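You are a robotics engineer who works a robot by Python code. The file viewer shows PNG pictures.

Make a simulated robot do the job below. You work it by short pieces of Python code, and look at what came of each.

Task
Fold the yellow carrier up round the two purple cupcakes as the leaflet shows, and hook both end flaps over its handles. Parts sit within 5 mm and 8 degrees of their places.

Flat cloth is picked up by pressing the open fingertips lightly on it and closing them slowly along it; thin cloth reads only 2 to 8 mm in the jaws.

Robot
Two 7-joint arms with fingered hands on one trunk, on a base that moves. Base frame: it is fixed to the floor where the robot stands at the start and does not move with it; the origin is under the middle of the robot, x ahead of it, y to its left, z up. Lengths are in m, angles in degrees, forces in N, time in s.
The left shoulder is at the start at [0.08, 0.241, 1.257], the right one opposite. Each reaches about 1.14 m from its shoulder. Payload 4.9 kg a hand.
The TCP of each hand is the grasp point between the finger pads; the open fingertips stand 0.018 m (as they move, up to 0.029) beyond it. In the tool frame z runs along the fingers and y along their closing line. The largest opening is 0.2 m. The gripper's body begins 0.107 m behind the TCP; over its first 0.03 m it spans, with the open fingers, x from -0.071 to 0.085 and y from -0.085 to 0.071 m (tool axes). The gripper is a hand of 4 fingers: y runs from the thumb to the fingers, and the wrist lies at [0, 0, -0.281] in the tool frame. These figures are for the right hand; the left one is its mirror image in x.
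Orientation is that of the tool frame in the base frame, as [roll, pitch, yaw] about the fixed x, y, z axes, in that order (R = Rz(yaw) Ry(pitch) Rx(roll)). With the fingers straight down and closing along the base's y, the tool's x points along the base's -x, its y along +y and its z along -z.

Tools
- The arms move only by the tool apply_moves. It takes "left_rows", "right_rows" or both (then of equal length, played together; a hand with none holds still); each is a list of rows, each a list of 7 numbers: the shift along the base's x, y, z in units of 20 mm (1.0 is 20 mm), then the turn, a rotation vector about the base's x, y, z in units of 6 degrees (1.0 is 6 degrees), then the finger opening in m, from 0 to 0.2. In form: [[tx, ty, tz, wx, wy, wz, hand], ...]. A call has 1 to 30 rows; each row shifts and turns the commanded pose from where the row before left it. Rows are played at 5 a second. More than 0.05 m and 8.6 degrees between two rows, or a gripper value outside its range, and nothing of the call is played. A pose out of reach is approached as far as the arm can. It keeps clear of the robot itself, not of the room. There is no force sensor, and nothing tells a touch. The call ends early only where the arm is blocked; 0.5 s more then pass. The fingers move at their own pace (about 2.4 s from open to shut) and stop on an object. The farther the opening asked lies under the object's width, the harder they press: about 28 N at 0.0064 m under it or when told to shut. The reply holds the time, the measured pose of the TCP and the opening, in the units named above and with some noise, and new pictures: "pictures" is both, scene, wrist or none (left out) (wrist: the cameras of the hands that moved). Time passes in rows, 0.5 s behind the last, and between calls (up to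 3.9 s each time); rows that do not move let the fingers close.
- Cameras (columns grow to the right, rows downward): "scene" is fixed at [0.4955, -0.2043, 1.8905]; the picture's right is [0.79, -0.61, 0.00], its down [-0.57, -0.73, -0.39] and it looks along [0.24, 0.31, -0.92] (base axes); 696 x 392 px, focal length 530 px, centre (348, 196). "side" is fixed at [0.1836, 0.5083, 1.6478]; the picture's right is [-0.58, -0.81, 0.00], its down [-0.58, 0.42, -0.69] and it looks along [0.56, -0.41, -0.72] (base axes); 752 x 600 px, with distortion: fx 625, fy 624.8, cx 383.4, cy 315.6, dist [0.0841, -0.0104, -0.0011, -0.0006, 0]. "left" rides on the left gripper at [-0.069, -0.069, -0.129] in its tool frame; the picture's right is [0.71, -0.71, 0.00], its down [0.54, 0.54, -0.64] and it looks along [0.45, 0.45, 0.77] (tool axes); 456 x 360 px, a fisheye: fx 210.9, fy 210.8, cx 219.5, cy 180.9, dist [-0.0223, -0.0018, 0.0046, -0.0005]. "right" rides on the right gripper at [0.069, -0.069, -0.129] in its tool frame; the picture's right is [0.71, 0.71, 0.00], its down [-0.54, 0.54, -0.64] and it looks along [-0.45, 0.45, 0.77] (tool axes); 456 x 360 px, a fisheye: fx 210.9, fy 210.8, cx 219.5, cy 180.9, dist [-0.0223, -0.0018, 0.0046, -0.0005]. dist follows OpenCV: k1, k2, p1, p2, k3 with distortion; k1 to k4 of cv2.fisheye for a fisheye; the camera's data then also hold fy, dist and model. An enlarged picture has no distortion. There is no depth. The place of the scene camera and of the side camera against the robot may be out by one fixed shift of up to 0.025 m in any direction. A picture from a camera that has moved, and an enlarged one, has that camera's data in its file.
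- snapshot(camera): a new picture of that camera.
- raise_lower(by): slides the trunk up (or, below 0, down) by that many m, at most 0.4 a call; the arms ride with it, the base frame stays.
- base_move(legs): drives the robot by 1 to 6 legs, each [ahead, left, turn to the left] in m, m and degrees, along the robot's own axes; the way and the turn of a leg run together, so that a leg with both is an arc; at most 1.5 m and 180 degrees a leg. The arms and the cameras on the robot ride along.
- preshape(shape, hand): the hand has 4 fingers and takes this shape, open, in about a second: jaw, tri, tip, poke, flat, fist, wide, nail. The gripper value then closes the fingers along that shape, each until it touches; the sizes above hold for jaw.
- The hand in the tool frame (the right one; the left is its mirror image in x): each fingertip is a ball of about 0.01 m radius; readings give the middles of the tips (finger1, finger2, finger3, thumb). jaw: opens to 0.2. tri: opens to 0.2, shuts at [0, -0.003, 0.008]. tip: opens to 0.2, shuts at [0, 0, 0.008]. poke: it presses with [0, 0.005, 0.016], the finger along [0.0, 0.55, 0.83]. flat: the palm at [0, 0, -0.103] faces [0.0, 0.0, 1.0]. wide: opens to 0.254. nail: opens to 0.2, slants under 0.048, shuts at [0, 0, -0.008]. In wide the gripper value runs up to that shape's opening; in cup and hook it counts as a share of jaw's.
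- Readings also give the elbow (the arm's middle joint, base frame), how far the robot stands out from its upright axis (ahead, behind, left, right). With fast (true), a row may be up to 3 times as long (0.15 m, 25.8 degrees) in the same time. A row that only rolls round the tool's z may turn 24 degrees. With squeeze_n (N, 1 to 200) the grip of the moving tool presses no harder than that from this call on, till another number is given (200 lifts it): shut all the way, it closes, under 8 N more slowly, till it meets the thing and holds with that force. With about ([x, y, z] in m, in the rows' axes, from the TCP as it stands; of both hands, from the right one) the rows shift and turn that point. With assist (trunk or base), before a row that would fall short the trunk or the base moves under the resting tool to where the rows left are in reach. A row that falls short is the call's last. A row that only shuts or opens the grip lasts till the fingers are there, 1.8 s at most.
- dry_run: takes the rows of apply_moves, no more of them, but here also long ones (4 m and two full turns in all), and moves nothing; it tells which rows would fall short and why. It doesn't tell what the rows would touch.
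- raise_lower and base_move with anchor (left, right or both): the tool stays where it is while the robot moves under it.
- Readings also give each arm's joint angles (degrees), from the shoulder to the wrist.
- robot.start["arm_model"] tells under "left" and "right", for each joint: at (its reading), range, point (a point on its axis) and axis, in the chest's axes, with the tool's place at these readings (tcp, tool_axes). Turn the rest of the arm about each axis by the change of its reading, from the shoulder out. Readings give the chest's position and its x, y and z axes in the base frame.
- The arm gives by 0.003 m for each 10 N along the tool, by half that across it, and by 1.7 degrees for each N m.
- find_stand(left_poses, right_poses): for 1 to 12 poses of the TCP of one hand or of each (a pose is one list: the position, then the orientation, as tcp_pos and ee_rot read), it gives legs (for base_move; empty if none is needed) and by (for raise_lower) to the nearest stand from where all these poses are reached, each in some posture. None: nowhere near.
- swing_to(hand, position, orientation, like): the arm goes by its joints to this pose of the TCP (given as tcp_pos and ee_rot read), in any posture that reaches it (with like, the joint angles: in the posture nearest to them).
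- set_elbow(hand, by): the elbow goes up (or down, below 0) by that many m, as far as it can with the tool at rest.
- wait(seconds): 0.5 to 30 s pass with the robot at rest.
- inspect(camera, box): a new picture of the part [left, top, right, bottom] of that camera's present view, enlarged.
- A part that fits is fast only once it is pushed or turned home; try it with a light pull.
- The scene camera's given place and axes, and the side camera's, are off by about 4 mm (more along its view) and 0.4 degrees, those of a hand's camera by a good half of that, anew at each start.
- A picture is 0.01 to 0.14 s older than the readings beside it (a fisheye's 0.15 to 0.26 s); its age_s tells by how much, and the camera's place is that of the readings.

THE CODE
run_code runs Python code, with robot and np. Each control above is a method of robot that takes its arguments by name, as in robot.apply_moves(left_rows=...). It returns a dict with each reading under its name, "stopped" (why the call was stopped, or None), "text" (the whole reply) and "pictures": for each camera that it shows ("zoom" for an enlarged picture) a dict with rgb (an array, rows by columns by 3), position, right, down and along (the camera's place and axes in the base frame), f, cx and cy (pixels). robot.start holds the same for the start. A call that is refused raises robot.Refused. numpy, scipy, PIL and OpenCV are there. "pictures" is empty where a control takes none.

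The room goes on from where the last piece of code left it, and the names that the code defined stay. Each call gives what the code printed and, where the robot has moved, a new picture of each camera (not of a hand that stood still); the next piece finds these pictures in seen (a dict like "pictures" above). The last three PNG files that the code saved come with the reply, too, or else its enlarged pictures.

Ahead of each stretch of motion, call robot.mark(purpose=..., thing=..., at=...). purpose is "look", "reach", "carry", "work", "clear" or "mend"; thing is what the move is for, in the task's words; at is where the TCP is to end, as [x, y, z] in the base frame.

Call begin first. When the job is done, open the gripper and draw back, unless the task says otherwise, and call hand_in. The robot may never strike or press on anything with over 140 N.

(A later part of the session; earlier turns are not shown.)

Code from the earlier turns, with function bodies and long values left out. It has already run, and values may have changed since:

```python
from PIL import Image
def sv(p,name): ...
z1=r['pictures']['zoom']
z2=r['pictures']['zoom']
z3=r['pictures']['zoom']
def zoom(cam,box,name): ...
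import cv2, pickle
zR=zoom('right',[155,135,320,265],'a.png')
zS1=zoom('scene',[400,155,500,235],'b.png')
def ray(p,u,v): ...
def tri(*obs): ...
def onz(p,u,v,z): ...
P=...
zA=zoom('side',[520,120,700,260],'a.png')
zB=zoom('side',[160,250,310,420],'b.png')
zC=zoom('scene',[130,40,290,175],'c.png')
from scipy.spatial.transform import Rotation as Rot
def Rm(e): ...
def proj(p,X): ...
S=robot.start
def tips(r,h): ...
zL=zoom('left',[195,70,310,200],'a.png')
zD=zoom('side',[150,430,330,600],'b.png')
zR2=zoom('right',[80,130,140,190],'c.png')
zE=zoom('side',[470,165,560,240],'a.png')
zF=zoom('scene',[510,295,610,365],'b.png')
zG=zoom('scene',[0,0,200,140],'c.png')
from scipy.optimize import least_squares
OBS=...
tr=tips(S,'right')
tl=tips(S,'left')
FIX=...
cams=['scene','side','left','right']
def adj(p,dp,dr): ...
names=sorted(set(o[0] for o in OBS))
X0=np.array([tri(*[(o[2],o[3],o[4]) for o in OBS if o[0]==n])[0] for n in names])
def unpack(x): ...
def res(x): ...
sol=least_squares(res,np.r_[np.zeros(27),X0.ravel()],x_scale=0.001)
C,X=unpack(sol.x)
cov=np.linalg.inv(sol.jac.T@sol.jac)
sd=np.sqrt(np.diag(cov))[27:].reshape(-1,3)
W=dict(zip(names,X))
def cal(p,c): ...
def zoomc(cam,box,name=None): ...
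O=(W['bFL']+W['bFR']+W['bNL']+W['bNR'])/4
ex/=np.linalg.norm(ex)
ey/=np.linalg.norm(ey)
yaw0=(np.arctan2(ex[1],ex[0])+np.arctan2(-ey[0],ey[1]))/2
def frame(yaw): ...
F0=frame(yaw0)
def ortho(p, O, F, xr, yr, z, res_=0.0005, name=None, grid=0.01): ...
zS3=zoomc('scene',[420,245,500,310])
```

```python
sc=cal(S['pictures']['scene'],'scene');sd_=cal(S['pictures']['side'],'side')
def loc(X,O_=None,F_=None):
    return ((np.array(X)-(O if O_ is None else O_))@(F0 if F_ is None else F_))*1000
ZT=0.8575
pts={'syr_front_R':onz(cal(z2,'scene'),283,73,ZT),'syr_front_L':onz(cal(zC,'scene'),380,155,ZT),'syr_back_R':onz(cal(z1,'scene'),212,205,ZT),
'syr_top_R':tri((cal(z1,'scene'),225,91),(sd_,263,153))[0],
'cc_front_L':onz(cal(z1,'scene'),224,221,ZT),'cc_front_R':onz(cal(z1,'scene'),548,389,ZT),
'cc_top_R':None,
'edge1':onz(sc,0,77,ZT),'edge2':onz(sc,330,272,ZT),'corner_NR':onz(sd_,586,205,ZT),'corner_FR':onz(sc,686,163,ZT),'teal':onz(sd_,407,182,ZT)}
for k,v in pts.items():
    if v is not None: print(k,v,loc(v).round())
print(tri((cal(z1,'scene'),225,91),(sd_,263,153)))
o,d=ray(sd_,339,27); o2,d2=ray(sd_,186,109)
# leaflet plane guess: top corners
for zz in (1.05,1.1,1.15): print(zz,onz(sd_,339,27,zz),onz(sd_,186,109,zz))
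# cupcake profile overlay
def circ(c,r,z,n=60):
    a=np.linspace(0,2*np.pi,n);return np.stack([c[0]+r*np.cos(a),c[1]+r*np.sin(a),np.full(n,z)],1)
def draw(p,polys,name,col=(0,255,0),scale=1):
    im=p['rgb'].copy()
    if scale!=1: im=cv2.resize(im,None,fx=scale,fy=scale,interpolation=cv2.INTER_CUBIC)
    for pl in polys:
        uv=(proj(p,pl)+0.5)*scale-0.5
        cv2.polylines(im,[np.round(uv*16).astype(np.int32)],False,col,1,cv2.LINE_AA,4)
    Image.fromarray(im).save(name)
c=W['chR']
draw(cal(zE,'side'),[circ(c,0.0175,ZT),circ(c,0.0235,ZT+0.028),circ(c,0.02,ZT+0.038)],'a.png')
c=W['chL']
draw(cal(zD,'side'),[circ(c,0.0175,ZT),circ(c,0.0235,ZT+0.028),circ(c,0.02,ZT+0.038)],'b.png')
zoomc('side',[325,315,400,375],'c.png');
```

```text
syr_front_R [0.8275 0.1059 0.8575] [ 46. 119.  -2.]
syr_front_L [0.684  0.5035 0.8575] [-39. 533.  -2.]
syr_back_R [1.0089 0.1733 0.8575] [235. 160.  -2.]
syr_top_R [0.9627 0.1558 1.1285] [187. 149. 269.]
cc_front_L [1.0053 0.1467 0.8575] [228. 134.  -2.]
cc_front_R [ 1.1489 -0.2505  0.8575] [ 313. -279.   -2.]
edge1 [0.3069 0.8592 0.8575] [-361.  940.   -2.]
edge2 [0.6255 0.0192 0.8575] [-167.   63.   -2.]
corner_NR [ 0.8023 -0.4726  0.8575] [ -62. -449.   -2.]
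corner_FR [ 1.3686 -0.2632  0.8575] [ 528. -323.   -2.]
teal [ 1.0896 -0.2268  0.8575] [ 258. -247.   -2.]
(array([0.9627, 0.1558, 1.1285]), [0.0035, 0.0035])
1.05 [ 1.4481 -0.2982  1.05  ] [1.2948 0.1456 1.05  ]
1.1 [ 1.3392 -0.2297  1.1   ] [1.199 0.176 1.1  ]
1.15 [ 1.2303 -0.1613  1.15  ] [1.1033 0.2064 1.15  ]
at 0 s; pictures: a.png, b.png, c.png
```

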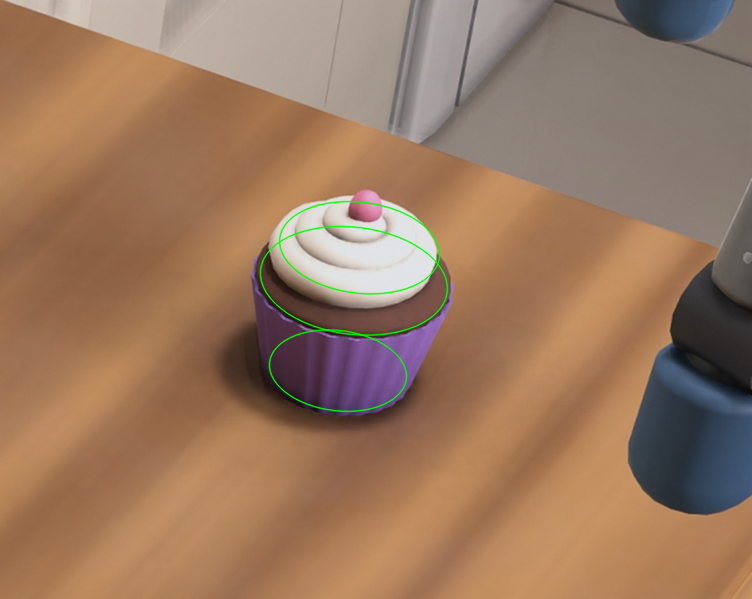

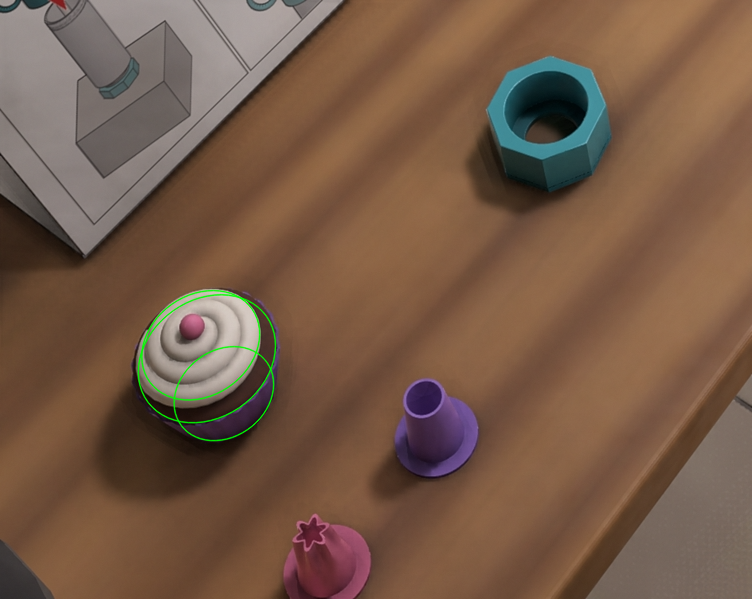

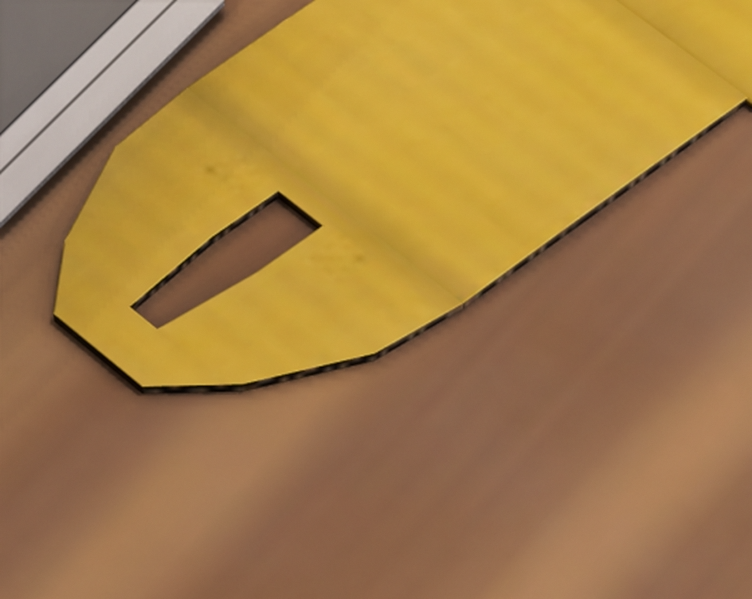

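```python
zGc=cal(zG,'scene')
print('barrel',onz(zGc,599,203,ZT),[onz(zGc,570,113,z) for z in(0.95,0.97,0.99)],'plunger',onz(zGc,460,152,ZT),'green',onz(zGc,368,133,ZT))
# cupcake centres from the rim outline in the scene pictures
print(onz(cal(zF,'scene'),327.5,204.5,ZT+0.028),onz(cal(zE,'side'),352.5,282,ZT+0.028),onz(adj(zR2,*C['right']),218,244,ZT+0.028))
print(onz(cal(zD,'side'),206,357,ZT+0.028),onz(cal(zC,'scene'),300,207,ZT+0.028))
R_DOWN=Rm([180,0,180])
def Rz(a): return Rot.from_euler('z',a,degrees=True).as_matrix()
def Rx(a): return Rot.from_euler('x',a,degrees=True).as_matrix()
def Ry(a): return Rot.from_euler('y',a,degrees=True).as_matrix()
CMD={h:[np.array(S[h+'_tcp_pos']),Rm(S[h+'_ee_rot']),0.2] for h in('left','right')}
LAST=S
def to_rows(h,poses,start=None):
    p,R,_=CMD[h] if start is None else start;rows=[]
    for q,Q,g in poses:
        rows.append([*((q-p)/0.02),*(np.degrees(Rot.from_matrix(Q@R.T).as_rotvec())/6),float(g)]);p,R=q,Q
    return [[float(x) for x in r] for r in rows]
def ease(t): return t*t*(3-2*t)
def seg(a,b,n,ez=True,g=None):
    out=[];rv=Rot.from_matrix(b[1]@a[1].T).as_rotvec()
    for i in range(1,n+1):
        t=ease(i/n) if ez else i/n
        out.append([a[0]+(b[0]-a[0])*t,Rot.from_rotvec(rv*t).as_matrix()@a[1],b[2] if g is None else a[2]+(b[2]-a[2])*t])
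    return out
def bez(a,ctrl,b,n,ez=True,rot_end=1.0,rot_start=0.0):
    from math import comb
    pts=[a[0]]+[np.array(c) for c in ctrl]+[b[0]];m=len(pts)-1
    rv=Rot.from_matrix(b[1]@a[1].T).as_rotvec();out=[]
    for i in range(1,n+1):
        s=i/n;t=(0.5*s+0.5*ease(s)) if ez else s
        u=np.clip((s-rot_start)/(rot_end-rot_start),0,1);u=0.5*u+0.5*ease(u)
        out.append([sum(comb(m,k)*t**k*(1-t)**(m-k)*pts[k] for k in range(m+1)),Rot.from_rotvec(rv*u).as_matrix()@a[1],b[2]])
    return out
def hold(a,n,g=None): return [[a[0],a[1],a[2] if g is None else g] for _ in range(n)]
def report(r,hands=('left','right')):
    print('t',r['t'],'stopped',r['stopped'])
    for h in hands:
        p=np.array(r[h+'_tcp_pos']);R=Rm(r[h+'_ee_rot'])
        print(h,p,r[h+'_ee_rot'],'err mm',((p-CMD[h][0])*1000).round(1),'deg',np.degrees(Rot.from_matrix(R@CMD[h][1].T).as_rotvec()).round(1),'w',r[h+'_grip_width'],r[h+'_shape'])
        print('   tips',r[h+'_fingertips'],'q',r[h+'_joint angles'])
def pad(L,Rr):
    if L and Rr:
        n=max(len(L),len(Rr));L=L+hold(L[-1],n-len(L));Rr=Rr+hold(Rr[-1],n-len(Rr))
    return L,Rr
def play(left=None,right=None,dry=False,**kw):
    global LAST
    left,right=pad(left,right);a={}
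    if left:a['left_rows']=to_rows('left',left)
    if right:a['right_rows']=to_rows('right',right)
    for k,v in a.items():
        v=np.array(v);ms=np.linalg.norm(v[:,:3],axis=1).max()*0.02;mr=np.linalg.norm(v[:,3:6],axis=1).max()*6
        if dry: print(k,len(v),'max step %.4f m %.1f deg'%(ms,mr))
    if dry:
        r=robot.dry_run(**a);print(r['text'][:1500]);return r
    r=robot.apply_moves(**a,**kw)
    if left:CMD['left']=list(left[-1])
    if right:CMD['right']=list(right[-1])
    LAST=r;report(r,[h for h,x in(('left',left),('right',right)) if x])
    if r['stopped']: print(r['text'])
    return r
Y0=np.degrees(yaw0)
cupL=np.array([0.6060,0.4813,ZT]);cupR=np.array([0.8785,-0.3318,ZT])
RL=Rz(Y0-45)@R_DOWN;RR=Rz(Y0-45)@R_DOWN
aL=[cupL+[0,0,0.095],RL,0.085];aR=[cupR+[0,0,0.095],RR,0.085]
pL=bez(CMD['left'],[[0.606,0.481,1.09]],aL,10);pR=bez(CMD['right'],[[0.8785,-0.3318,1.06]],aR,10)
play(pL+seg(aL,[cupL+[0,0,0.025],RL,0.085],4),pR+seg(aR,[cupR+[0,0,0.025],RR,0.085],4),dry=True);
```

```text
barrel [0.7023 0.562  0.8575] [array([0.7109, 0.5766, 0.95  ]), array([0.7061, 0.5595, 0.97  ]), array([0.7014, 0.5424, 0.99  ])] plunger [0.6384 0.6786 0.8575] green [0.5873 0.7443 0.8575]
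[ 0.8792 -0.3324  0.8855] [ 0.8788 -0.3314  0.8855] [ 0.8793 -0.3328  0.8855]
[0.6065 0.4815 0.8855] [0.6063 0.4821 0.8855]
left_rows 14 max step 0.0271 m 4.6 deg
right_rows 14 max step 0.0449 m 4.6 deg
every row is in reach
left fingertips at the last pose, as now bent (base frame): [[0.691, 0.415, 0.875], [0.669, 0.569, 0.875], [0.515, 0.546, 0.875], [0.538, 0.392, 0.875]]
right fingertips at the last pose, as now bent (base frame): [[0.791, -0.266, 0.875], [0.943, -0.245, 0.875], [0.965, -0.397, 0.875], [0.812, -0.42, 0.875]]
at 0 s; pictures: scene, side
```

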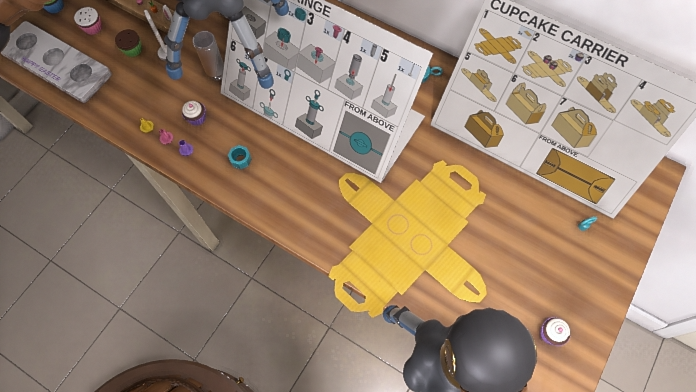

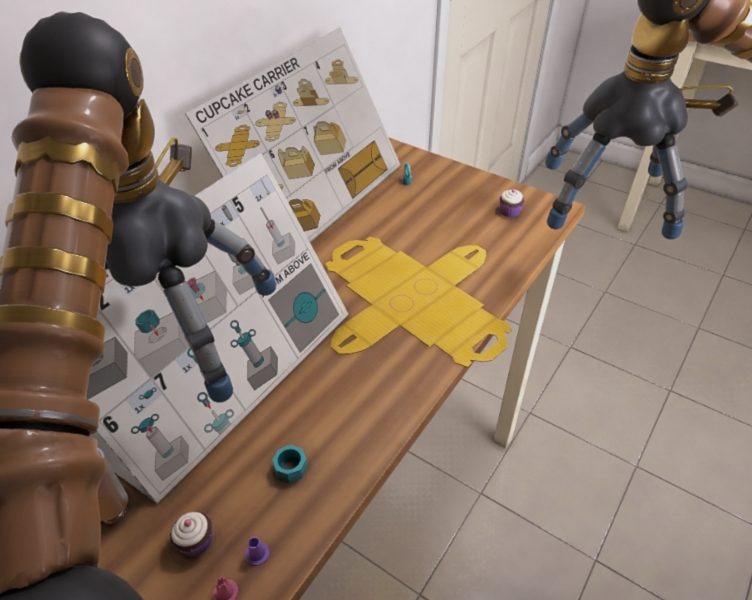

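```python
cupL=np.array([0.6064,0.4817,ZT]);cupR=np.array([0.8791,-0.3322,ZT])
aL=[cupL+[0,0,0.075],RL,0.072];aR=[cupR+[0,0,0.075],RR,0.072]
pL=bez(CMD['left'],[[0.59,0.47,1.10]],aL,11);pR=bez(CMD['right'],[[0.8791,-0.3322,1.07]],aR,11)
robot.mark(purpose='reach',thing='purple cupcakes',at=list(cupR+[0,0,0.026]))
r=play(pL,pR,pictures='both')
print(r['text'])
```

```text
t 3.4 stopped None
left [0.6042 0.4808 0.9286] [-179.9, -0.1, 143.1] err mm [-2.2 -0.9 -3.9] deg [-0.   0.1 -0.1] w 0.0705 jaw
   tips [[-0.0458, 0.0003, 0.0081], [-0.0003, 0.0452, 0.0082], [0.0449, -0.0001, 0.0074], [-0.0003, -0.045, 0.0079]] q [76.2, 84.7, -90.6, 108.2, 84.7, -91.0, 85.1]
right [ 0.8773 -0.3325  0.9313] [179.8, 0.0, 143.4] err mm [-1.8 -0.3 -1.2] deg [ 0.2 -0.1  0.2] w 0.0717 jaw
   tips [[0.0456, 0.0, 0.0074], [-0.0001, 0.0462, 0.0076], [-0.0464, 0.0003, 0.0086], [-0.0002, -0.0461, 0.0087]] q [33.6, 84.2, -84.5, 56.3, 82.2, -91.0, -31.1]
t: 3.4
left_tcp_pos: [0.6042, 0.4808, 0.9286]
left_ee_rot: [-179.9, -0.1, 143.1]
left_grip_width: 0.0705
left_shape: jaw
left_fingertips: [[-0.0458, 0.0003, 0.0081], [-0.0003, 0.0452, 0.0082], [0.0449, -0.0001, 0.0074], [-0.0003, -0.045, 0.0079]]
left_joint angles: [76.2, 84.7, -90.6, 108.2, 84.7, -91.0, 85.1]
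left_elbow: [0.2288, 0.6636, 1.2113]
right_tcp_pos: [0.8773, -0.3325, 0.9313]
right_ee_rot: [179.8, 0.0, 143.4]
right_grip_width: 0.0717
right_shape: jaw
right_fingertips: [[0.0456, 0.0, 0.0074], [-0.0001, 0.0462, 0.0076], [-0.0464, 0.0003, 0.0086], [-0.0002, -0.0461, 0.0087]]
right_joint angles: [33.6, 84.2, -84.5, 56.3, 82.2, -91.0, -31.1]
right_elbow: [0.4733, -0.4495, 1.2146]
left joints allow a turn about the tool's z of: [250.0, -90.0]
right joints allow a turn about the tool's z of: [200.0, -140.0]
trunk travel left (down, up): [-0.275, 0.565]
robot x, y, heading: [0.0016, 0.0038, 0.4]
stands out: [0.96, 0.3, 0.745, 0.531]
chest position: [0.0059, 0.0004, 1.2536]
chest axes: [[1.0, 0.0, -0.005], [0.0, 1.0, -0.0009], [0.005, 0.0009, 1.0]]
at 3 s; pictures: scene, right, left, side
```

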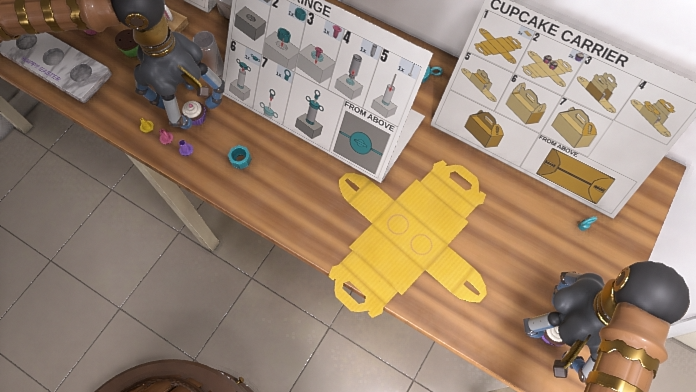

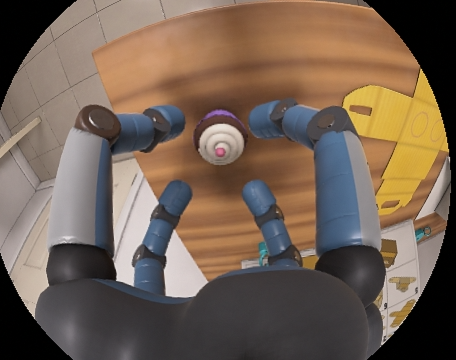

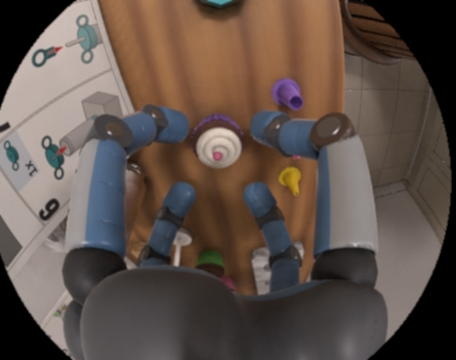

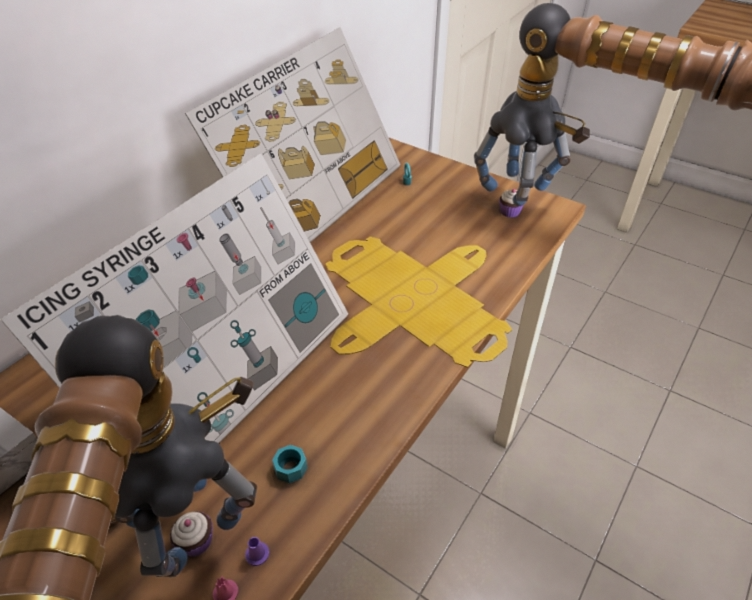

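```python
hl=zoomc('left',[160,85,280,205]);hr=zoomc('right',[160,85,280,205])
draw(hl,[circ(cupL,0.019,ZT),circ(cupL,0.025,ZT+0.028),circ(cupL,0.004,0.9085)],'a.png',scale=2)
draw(hr,[circ(cupR,0.019,ZT),circ(cupR,0.025,ZT+0.028),circ(cupR,0.004,0.9085)],'b.png',scale=2)
zz=zoomc('side',[460,95,600,230],'c.png')
```

```text
at 3 s; pictures: a.png, b.png, c.png
```

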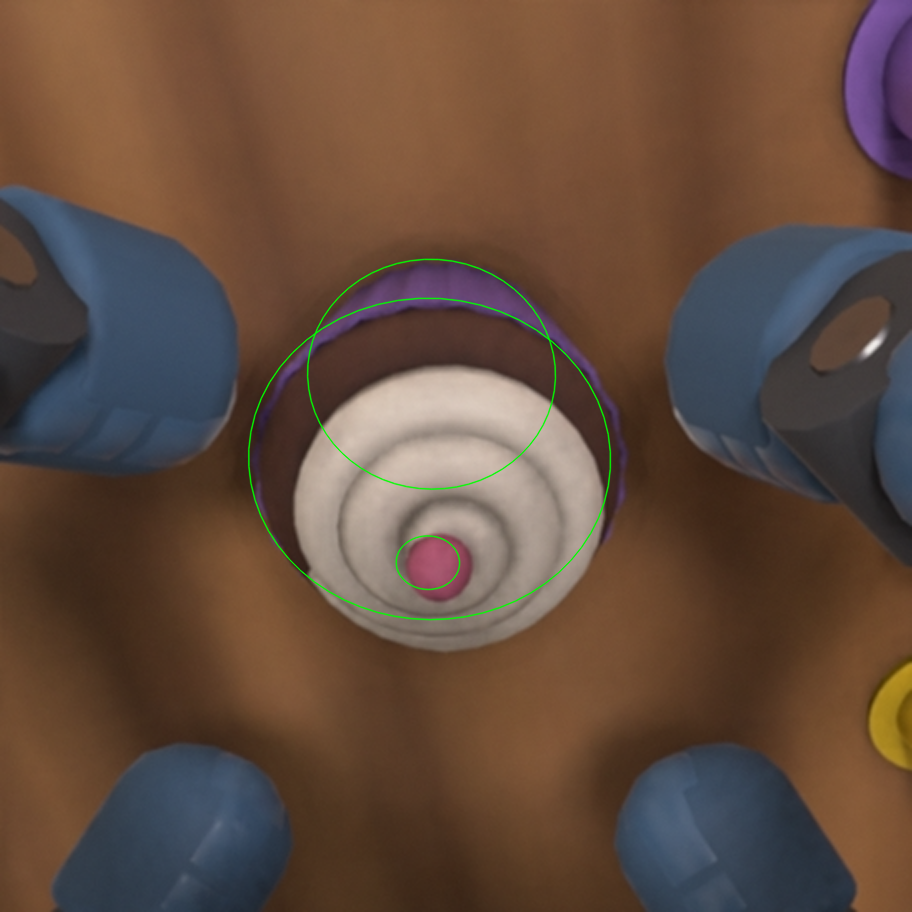

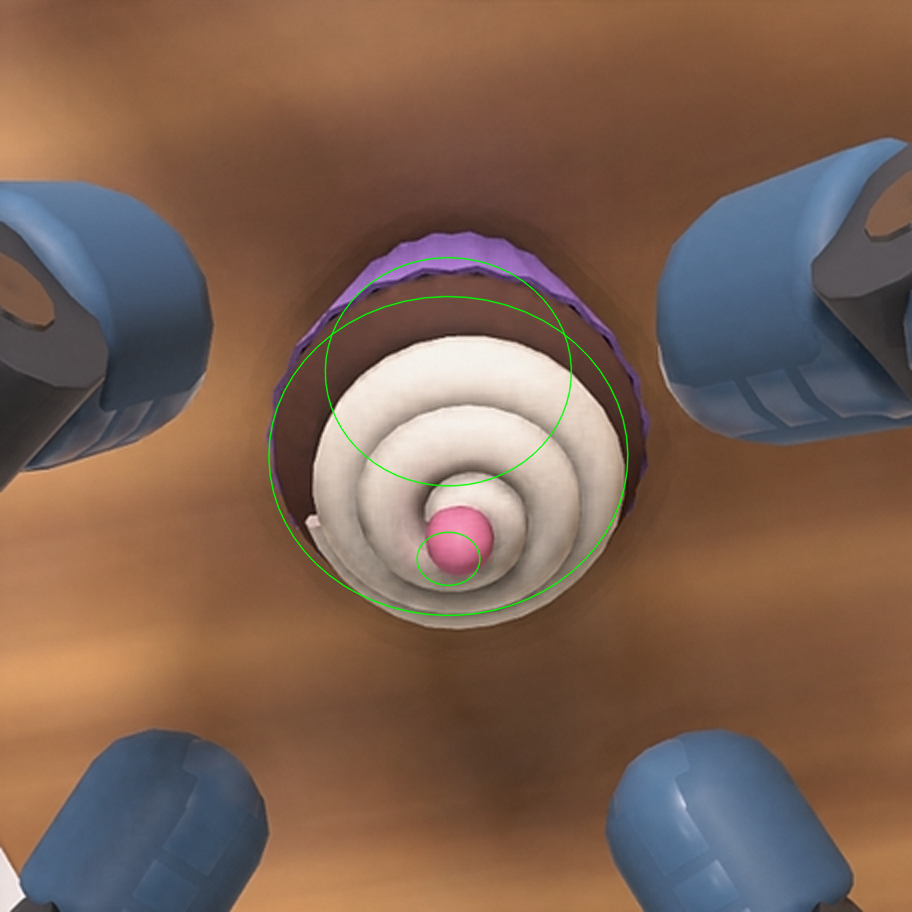

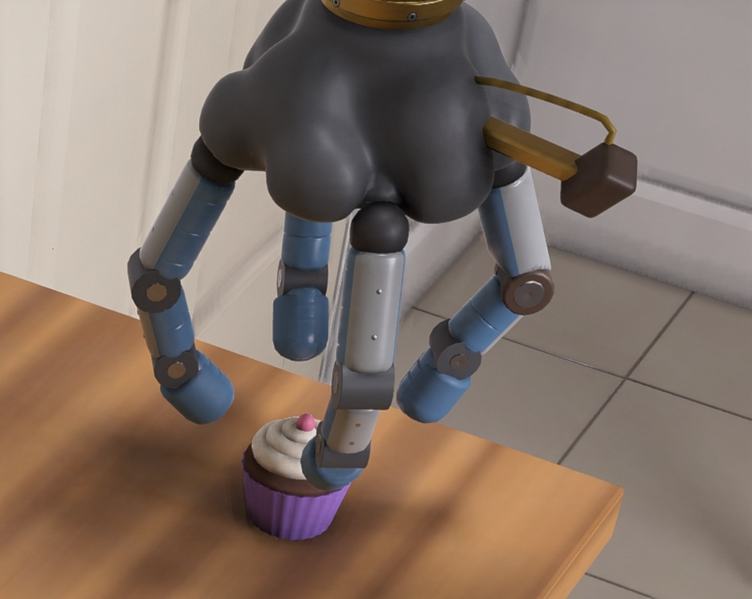

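```python
def adjc(p,c,Cc):
    if c in('scene','side'): return adj(p,*Cc[c])
    B=np.stack([p['right'],p['down'],p['along']],1)
    return adj(p,B@Cc[c][0],B@Cc[c][1])
OBS+=[('chL','left',hl,219.2,283.4,1.5),('chR','right',hr,229.7,269.6,1.5)]
tl=tips(r,'left');tr=tips(r,'right')
print(proj(hl,tl)*2,proj(hr,tr)*2)
def res(x):
    Cc,X=unpack(x);r=[x[:3]/0.02]
    for i,c in enumerate(cams):
        r+=[x[3+6*i:6+6*i]/(0.004 if i<2 else 0.0018),x[6+6*i:9+6*i]/np.radians(0.3 if i<2 else 0.2)]
    for n,c,p,u,v,s in OBS: r.append((proj(adjc(p,c,Cc),X[names.index(n)])[0]-[u,v])/s)
    for T,c,p,u,v,s in FIX: r.append((proj(adjc(p,c,Cc),T)[0]-[u,v])/s)
    zs=np.array([X[names.index(k)][2] for k in P]); r.append((zs-zs.mean())/0.0004)
    r.append([(X[names.index('chL')][2]-X[names.index('chR')][2])/0.0004])
    return np.concatenate(r)
def refit():
    global C,W,names,sol
    names=sorted(set(o[0] for o in OBS))
    X0=np.array([tri(*[(o[2],o[3],o[4]) for o in OBS if o[0]==n])[0] for n in names])
    sol=least_squares(res,np.r_[np.zeros(27),X0.ravel()],x_scale=0.001)
    C,X=unpack(sol.x);print(sol.cost,len(sol.fun));W=dict(zip(names,X))
    for c in cams:print(c,C[c][0],np.degrees(C[c][1]))
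    cov=np.linalg.inv(sol.jac.T@sol.jac);sd=np.sqrt(np.diag(cov))[27:].reshape(-1,3)
    for n,x,s in zip(names,X,sd):
        if n in('chL','chR','cL','cR'):print(n,x,s)
def cal(p,c): return adjc(p,c,C)
refit()
def ball(p,X,rad=0.01):
    d=X-p['position'];d/=np.linalg.norm(d);a=np.cross(d,[0.1,0.2,1]);a/=np.linalg.norm(a);b=np.cross(d,a);t=np.linspace(0,2*np.pi,40)
    return X+rad*(np.outer(np.cos(t),a)+np.outer(np.sin(t),b))
h=cal(hr,'right');draw(h,[ball(h,t) for t in tr]+[ball(h,W['chR'],0.004)],'a.png',scale=2)
h=cal(hl,'left');draw(h,[ball(h,t) for t in tl]+[ball(h,W['chL'],0.004)],'b.png',scale=2)
h=zoomc('side',[465,140,575,225]);draw(h,[ball(h,t) for t in tr]+[ball(h,W['chR'],0.004)],'c.png')
```

```text
[[134.7114 361.6565]
 [205.4239 807.2577]
 [684.1908 811.3042]
 [744.8881 364.199 ]] [[756.6683 362.2976]
 [692.731  817.3777]
 [204.3615 813.9656]
 [133.7373 355.1554]]
32.8082844611037 154
scene [-0.0042 -0.0118 -0.016 ] [ 0.1185  0.3394 -0.3353]
side [-0.0043 -0.0077 -0.0155] [-0.2169 -0.2183 -0.3355]
left [-0.0007 -0.0004  0.0009] [ 0.0767 -0.0101 -0.0145]
right [0.0006 0.0009 0.0039] [0.0379 0.1835 0.1454]
cL [0.7934 0.0128 0.861 ] [0.001  0.0008 0.0012]
cR [ 0.8019 -0.0487  0.861 ] [0.001  0.0008 0.0012]
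chL [0.6059 0.4809 0.9098] [0.0008 0.0009 0.0013]
chR [ 0.8767 -0.3299  0.9098] [0.0011 0.0009 0.0013]
at 3 s; pictures: a.png, b.png, c.png
```

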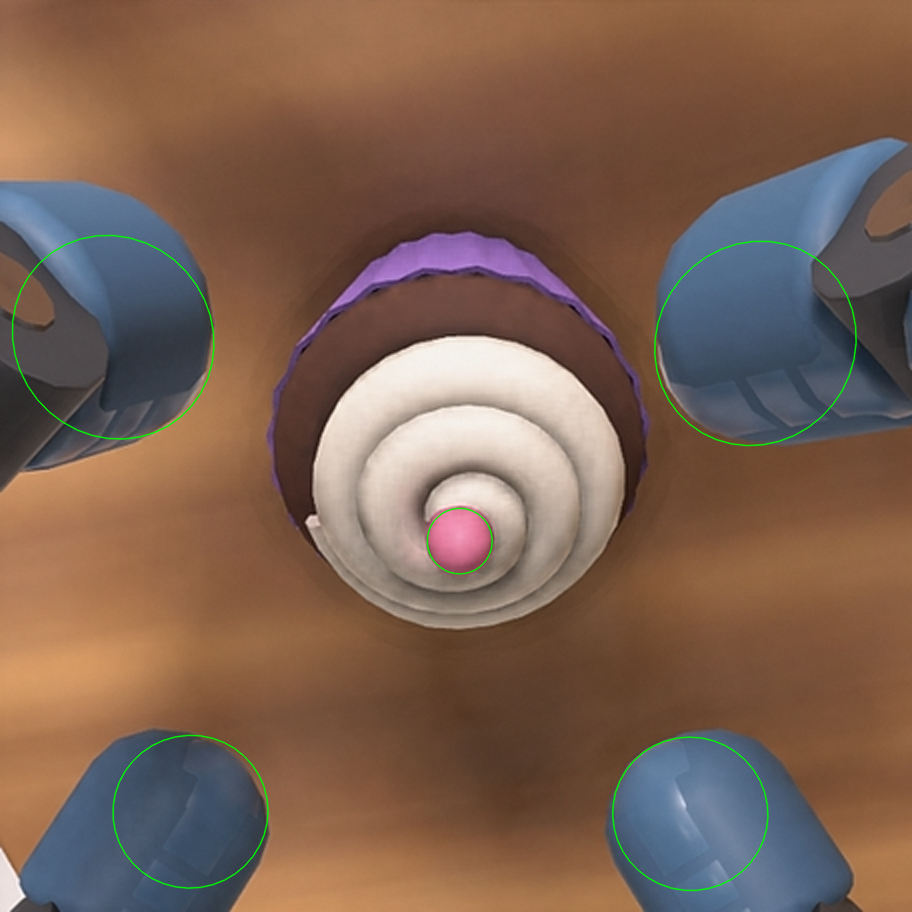

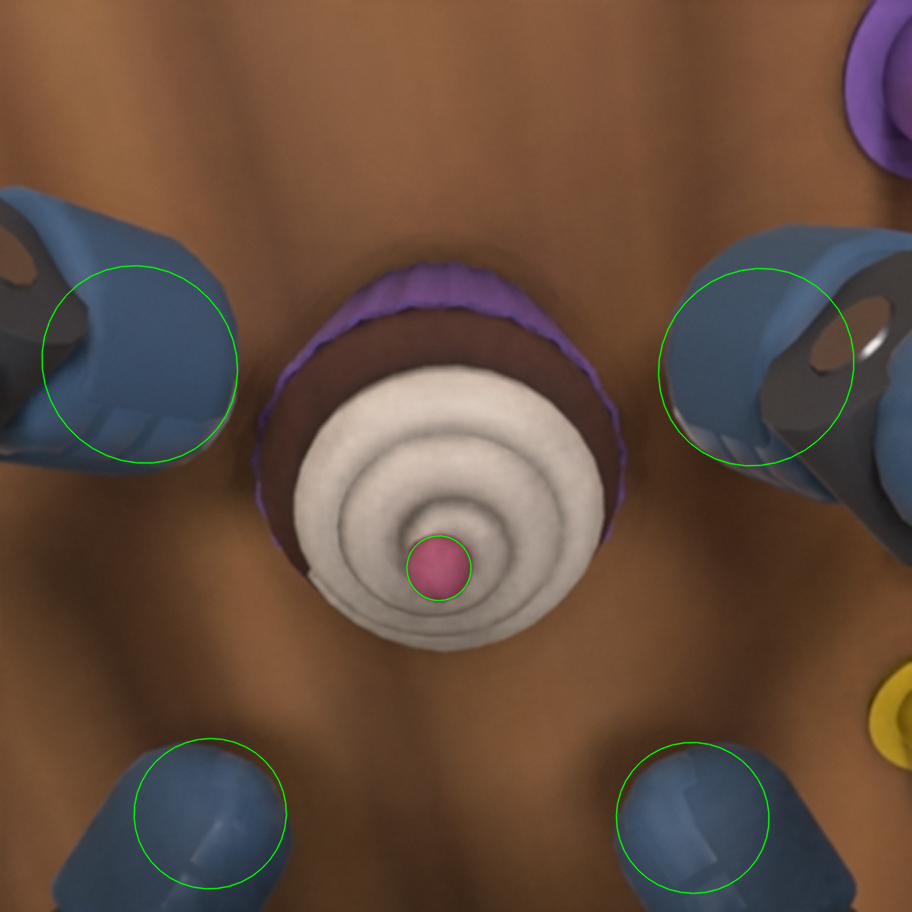

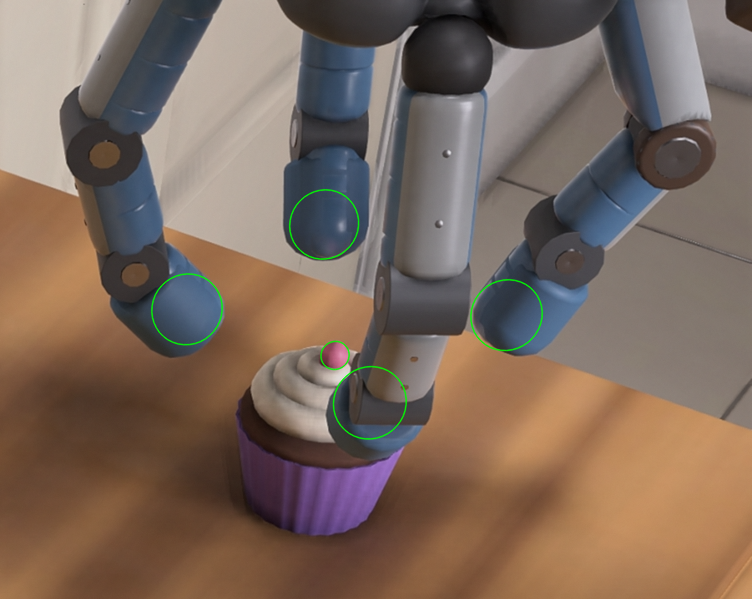

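```python
O=(W['bFL']+W['bFR']+W['bNL']+W['bNR'])/4
ex=(W['wFL']+W['wFR']-W['wNL']-W['wNR']);ey=(W['wFL']-W['wFR']+W['wNL']-W['wNR']+W['bFL']-W['bFR']+W['bNL']-W['bNR'])
yaw0=(np.arctan2(ex[1],ex[0])+np.arctan2(-ey[0],ey[1]))/2;F0=frame(yaw0);Y0=np.degrees(yaw0);ZT=O[2]-0.002
print(O,Y0,ZT)
def anchor(r,hands=('left','right')):
    for h in hands: CMD[h][0]=np.array(r[h+'_tcp_pos'])
anchor(LAST)
cupL=np.array([*W['chL'][:2],ZT]);cupR=np.array([*W['chR'][:2],ZT])
gL=[cupL+[0,0,0.026],RL,0.072];gR=[cupR+[0,0,0.026],RR,0.072]
robot.mark(purpose='reach',thing='purple cupcakes',at=list(gR[0]))
r=play(seg(CMD['left'],gL,4)+hold(gL,1)+hold(gL,4,0.0),seg(CMD['right'],gR,4)+hold(gR,1)+hold(gR,4,0.0),squeeze_n=4)
zoomc('left',[160,85,280,235],'a.png');zoomc('right',[160,85,280,235],'b.png');zoomc('side',[465,150,565,235],'c.png');
```

```text
[ 0.7977 -0.018   0.8611] 8.225814770144202 0.8590692399245199
t 6.6 stopped None
left [0.6041 0.4804 0.8898] [-179.8, -0.1, 143.1] err mm [-1.8 -0.5  4.7] deg [-0.1  0.2 -0.1] w 0.0432 jaw
   tips [[-0.031, 0.0001, 0.0077], [0.0002, 0.0309, 0.0077], [0.0311, 0.0005, 0.0076], [0.0003, -0.0313, 0.0084]] q [76.0, 81.6, -93.4, 107.2, 80.9, -89.2, 84.5]
right [ 0.8769 -0.3289  0.8863] [179.8, -0.1, 143.4] err mm [0.2 1.  1.2] deg [ 0.2 -0.   0.2] w 0.0435 jaw
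   tips [[0.0308, 0.0002, 0.0082], [0.0002, 0.0304, 0.0086], [-0.0305, 0.0004, 0.0071], [0.0001, -0.0315, 0.0083]] q [33.0, 80.9, -85.0, 55.2, 79.8, -88.5, -31.5]
at 7 s; pictures: scene, right, left, side, a.png, b.png, c.png
```

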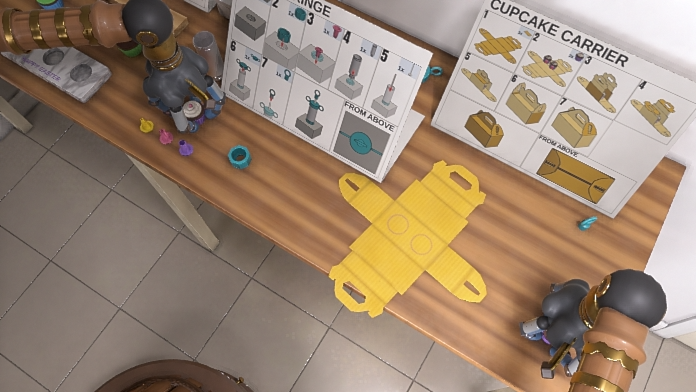

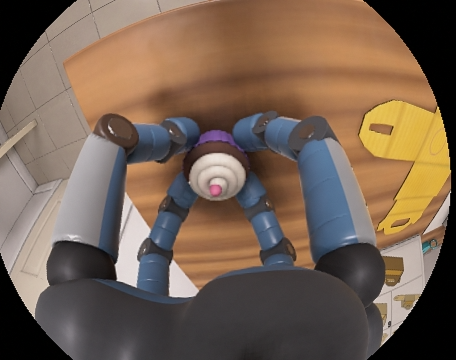

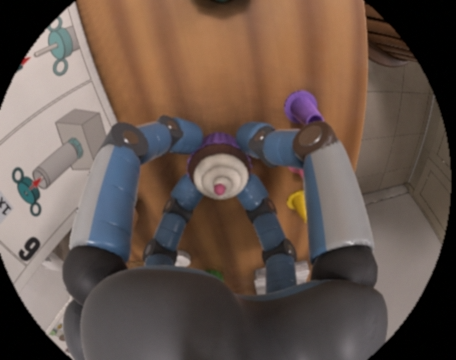

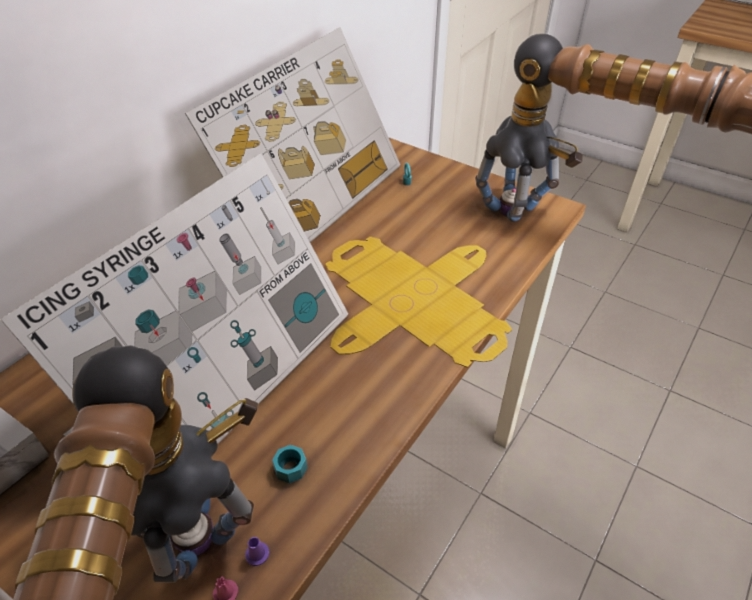

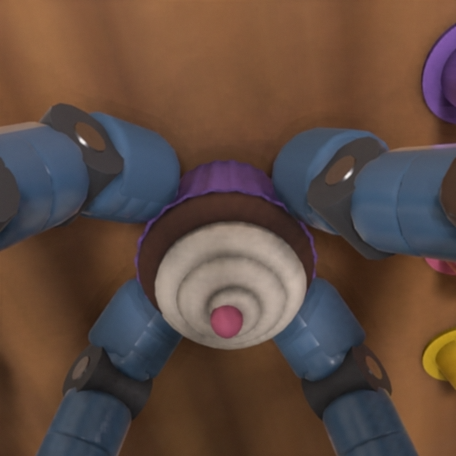

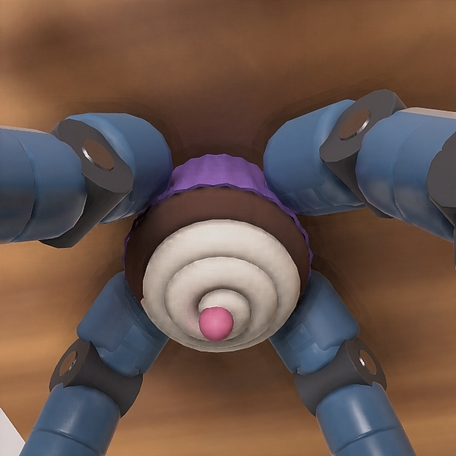

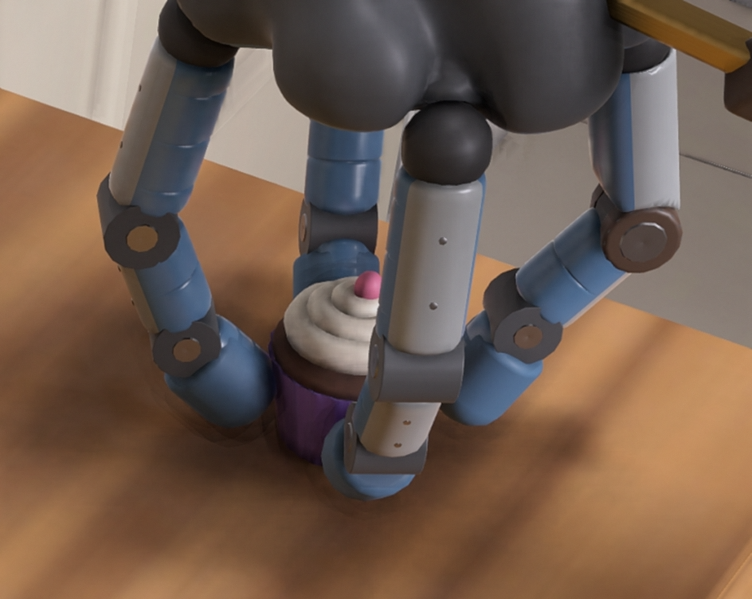

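```python
r=robot.snapshot(camera='side');print(r['text'])
hl=zoomc('left',[160,85,280,235]);hr=zoomc('right',[160,85,280,235]);hs=zoomc('side',[465,150,565,235])
print(tri((hr,216,323),(hs,368,285)))
hs2=zoomc('side',[130,480,290,600],'a.png');hs3=zoomc('scene',[130,70,260,170],'b.png')
draw(hs2,[ball(hs2,W[k],0.004) for k in('pn','pk','chL')]+[ball(hs2,t) for t in tips(LAST,'left')],'a.png')
draw(hs3,[ball(hs3,W[k],0.004) for k in('pn','pk','chL','yn')]+[ball(hs3,t) for t in tips(LAST,'left')],'b.png')
print(onz(hl,226,320,0.9098),onz(hl,226,320,0.9138))
print(LAST['text'])
```

```text
taken
(array([ 0.878 , -0.3311,  0.9097]), [0.0003, 0.0003])
[0.6052 0.4794 0.9098] [0.6057 0.4758 0.9138]
t: 6.6
left_tcp_pos: [0.6041, 0.4804, 0.8898]
left_ee_rot: [-179.8, -0.1, 143.1]
left_grip_width: 0.0432
left_shape: jaw
left_fingertips: [[-0.031, 0.0001, 0.0077], [0.0002, 0.0309, 0.0077], [0.0311, 0.0005, 0.0076], [0.0003, -0.0313, 0.0084]]
left_joint angles: [76.0, 81.6, -93.4, 107.2, 80.9, -89.2, 84.5]
left_elbow: [0.227, 0.6595, 1.1835]
right_tcp_pos: [0.8769, -0.3289, 0.8863]
right_ee_rot: [179.8, -0.1, 143.4]
right_grip_width: 0.0435
right_shape: jaw
right_fingertips: [[0.0308, 0.0002, 0.0082], [0.0002, 0.0304, 0.0086], [-0.0305, 0.0004, 0.0071], [0.0001, -0.0315, 0.0083]]
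right_joint angles: [33.0, 80.9, -85.0, 55.2, 79.8, -88.5, -31.5]
right_elbow: [0.4725, -0.4453, 1.187]
left joints allow a turn about the tool's z of: [250.0, -90.0]
right joints allow a turn about the tool's z of: [210.0, -140.0]
trunk travel left (down, up): [-0.275, 0.565]
robot x, y, heading: [0.0016, 0.0038, 0.4]
stands out: [0.951, 0.3, 0.743, 0.525]
chest position: [0.006, 0.0005, 1.2536]
chest axes: [[1.0, 0.0, -0.005], [0.0, 1.0, -0.0009], [0.005, 0.0009, 1.0]]
at 7 s; pictures: a.png, b.png
```

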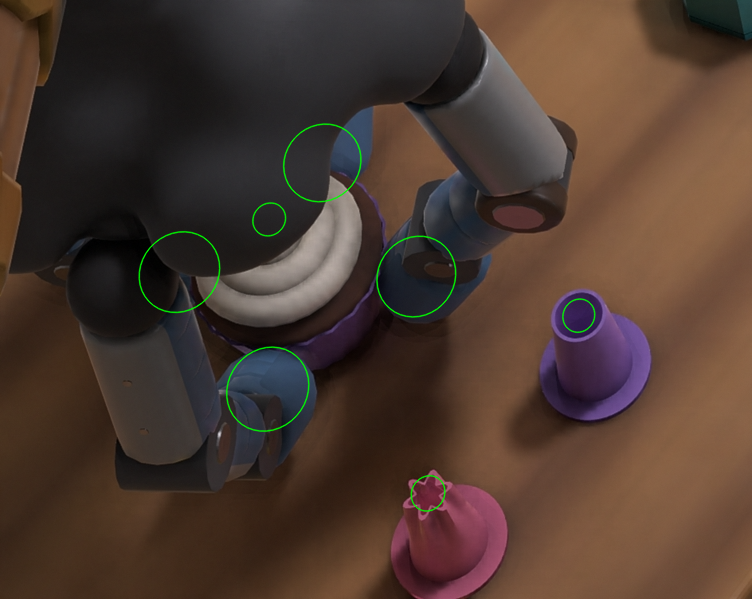

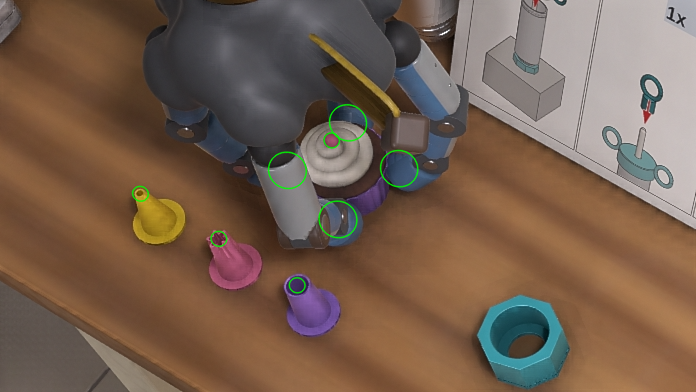

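```python
def Wp(x,y,z): return O+F0@np.array([x,y,z])/1000
anchor(LAST)
for h in CMD: CMD[h][2]=0.0
cR=Wp(0,-31,0);cL=Wp(0,31,0)
print(cR,W['cR'],cL,W['cL'])
hR=CMD['right'][0][2]-ZT;hL=CMD['left'][0][2]-ZT-0.001
tR=[cR+[0,0,hR+0.008],RR,0.0]
tL=[np.array([0.665,0.27,ZT+0.095]),RL,0.0]
pR=bez(CMD['right'],[CMD['right'][0]+[0,0,0.07],tR[0]+[0,0,0.07]],tR,13)
pL=bez(CMD['left'],[CMD['left'][0]+[0,0,0.09],[0.60,0.45,ZT+0.11]],tL,13)
play(pL,pR,dry=True)
robot.mark(purpose='carry',thing='purple cupcakes',at=list(cR+[0,0,hR]))
r=play(pL,pR)
hr=zoomc('right',[160,70,280,220]);hs=zoomc('side',[375,235,475,325])
draw(hr,[circ(cR,0.021,cR[2]),circ(cL,0.021,cR[2])],'a.png',scale=2)
draw(hs,[circ(cR,0.021,cR[2]),circ(cL,0.021,cR[2])]+[ball(hs,t) for t in tips(LAST,'right')],'b.png')
```

```text
[ 0.8021 -0.0487  0.8611] [ 0.8019 -0.0487  0.861 ] [0.7933 0.0127 0.8611] [0.7934 0.0128 0.861 ]
left_rows 13 max step 0.0327 m 0.0 deg
right_rows 13 max step 0.0417 m 0.0 deg
every row is in reach
left fingertips at the last pose, as now bent (base frame): [[0.692, 0.251, 0.946], [0.685, 0.295, 0.946], [0.642, 0.289, 0.946], [0.648, 0.246, 0.946]]
right fingertips at the last pose, as now bent (base frame): [[0.779, -0.031, 0.889], [0.821, -0.025, 0.889], [0.828, -0.068, 0.889], [0.784, -0.074, 0.889]]
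t 9.8 stopped None
left [0.6648 0.2703 0.9531] [-179.8, 0.2, 143.2] err mm [-0.2  0.3 -1. ] deg [-0.3 -0.  -0. ] w 0.0432 jaw
   tips [[-0.031, 0.0001, 0.0077], [0.0002, 0.0309, 0.0077], [0.0311, 0.0005, 0.0076], [0.0003, -0.0313, 0.0084]] q [53.6, 85.1, -88.4, 106.8, 85.6, -92.6, 106.3]
right [ 0.8019 -0.0496  0.896 ] [-179.9, -0.2, 143.3] err mm [-0.2 -0.9 -0.3] deg [0.  0.2 0.1] w 0.0425 jaw
   tips [[0.0303, -0.0001, 0.0076], [0.0, 0.0301, 0.0089], [-0.031, -0.0009, 0.0084], [0.0001, -0.0315, 0.0083]] q [19.7, 80.0, -85.7, 71.9, 79.1, -90.7, -1.5]
at 10 s; pictures: scene, right, left, side, a.png, b.png
```

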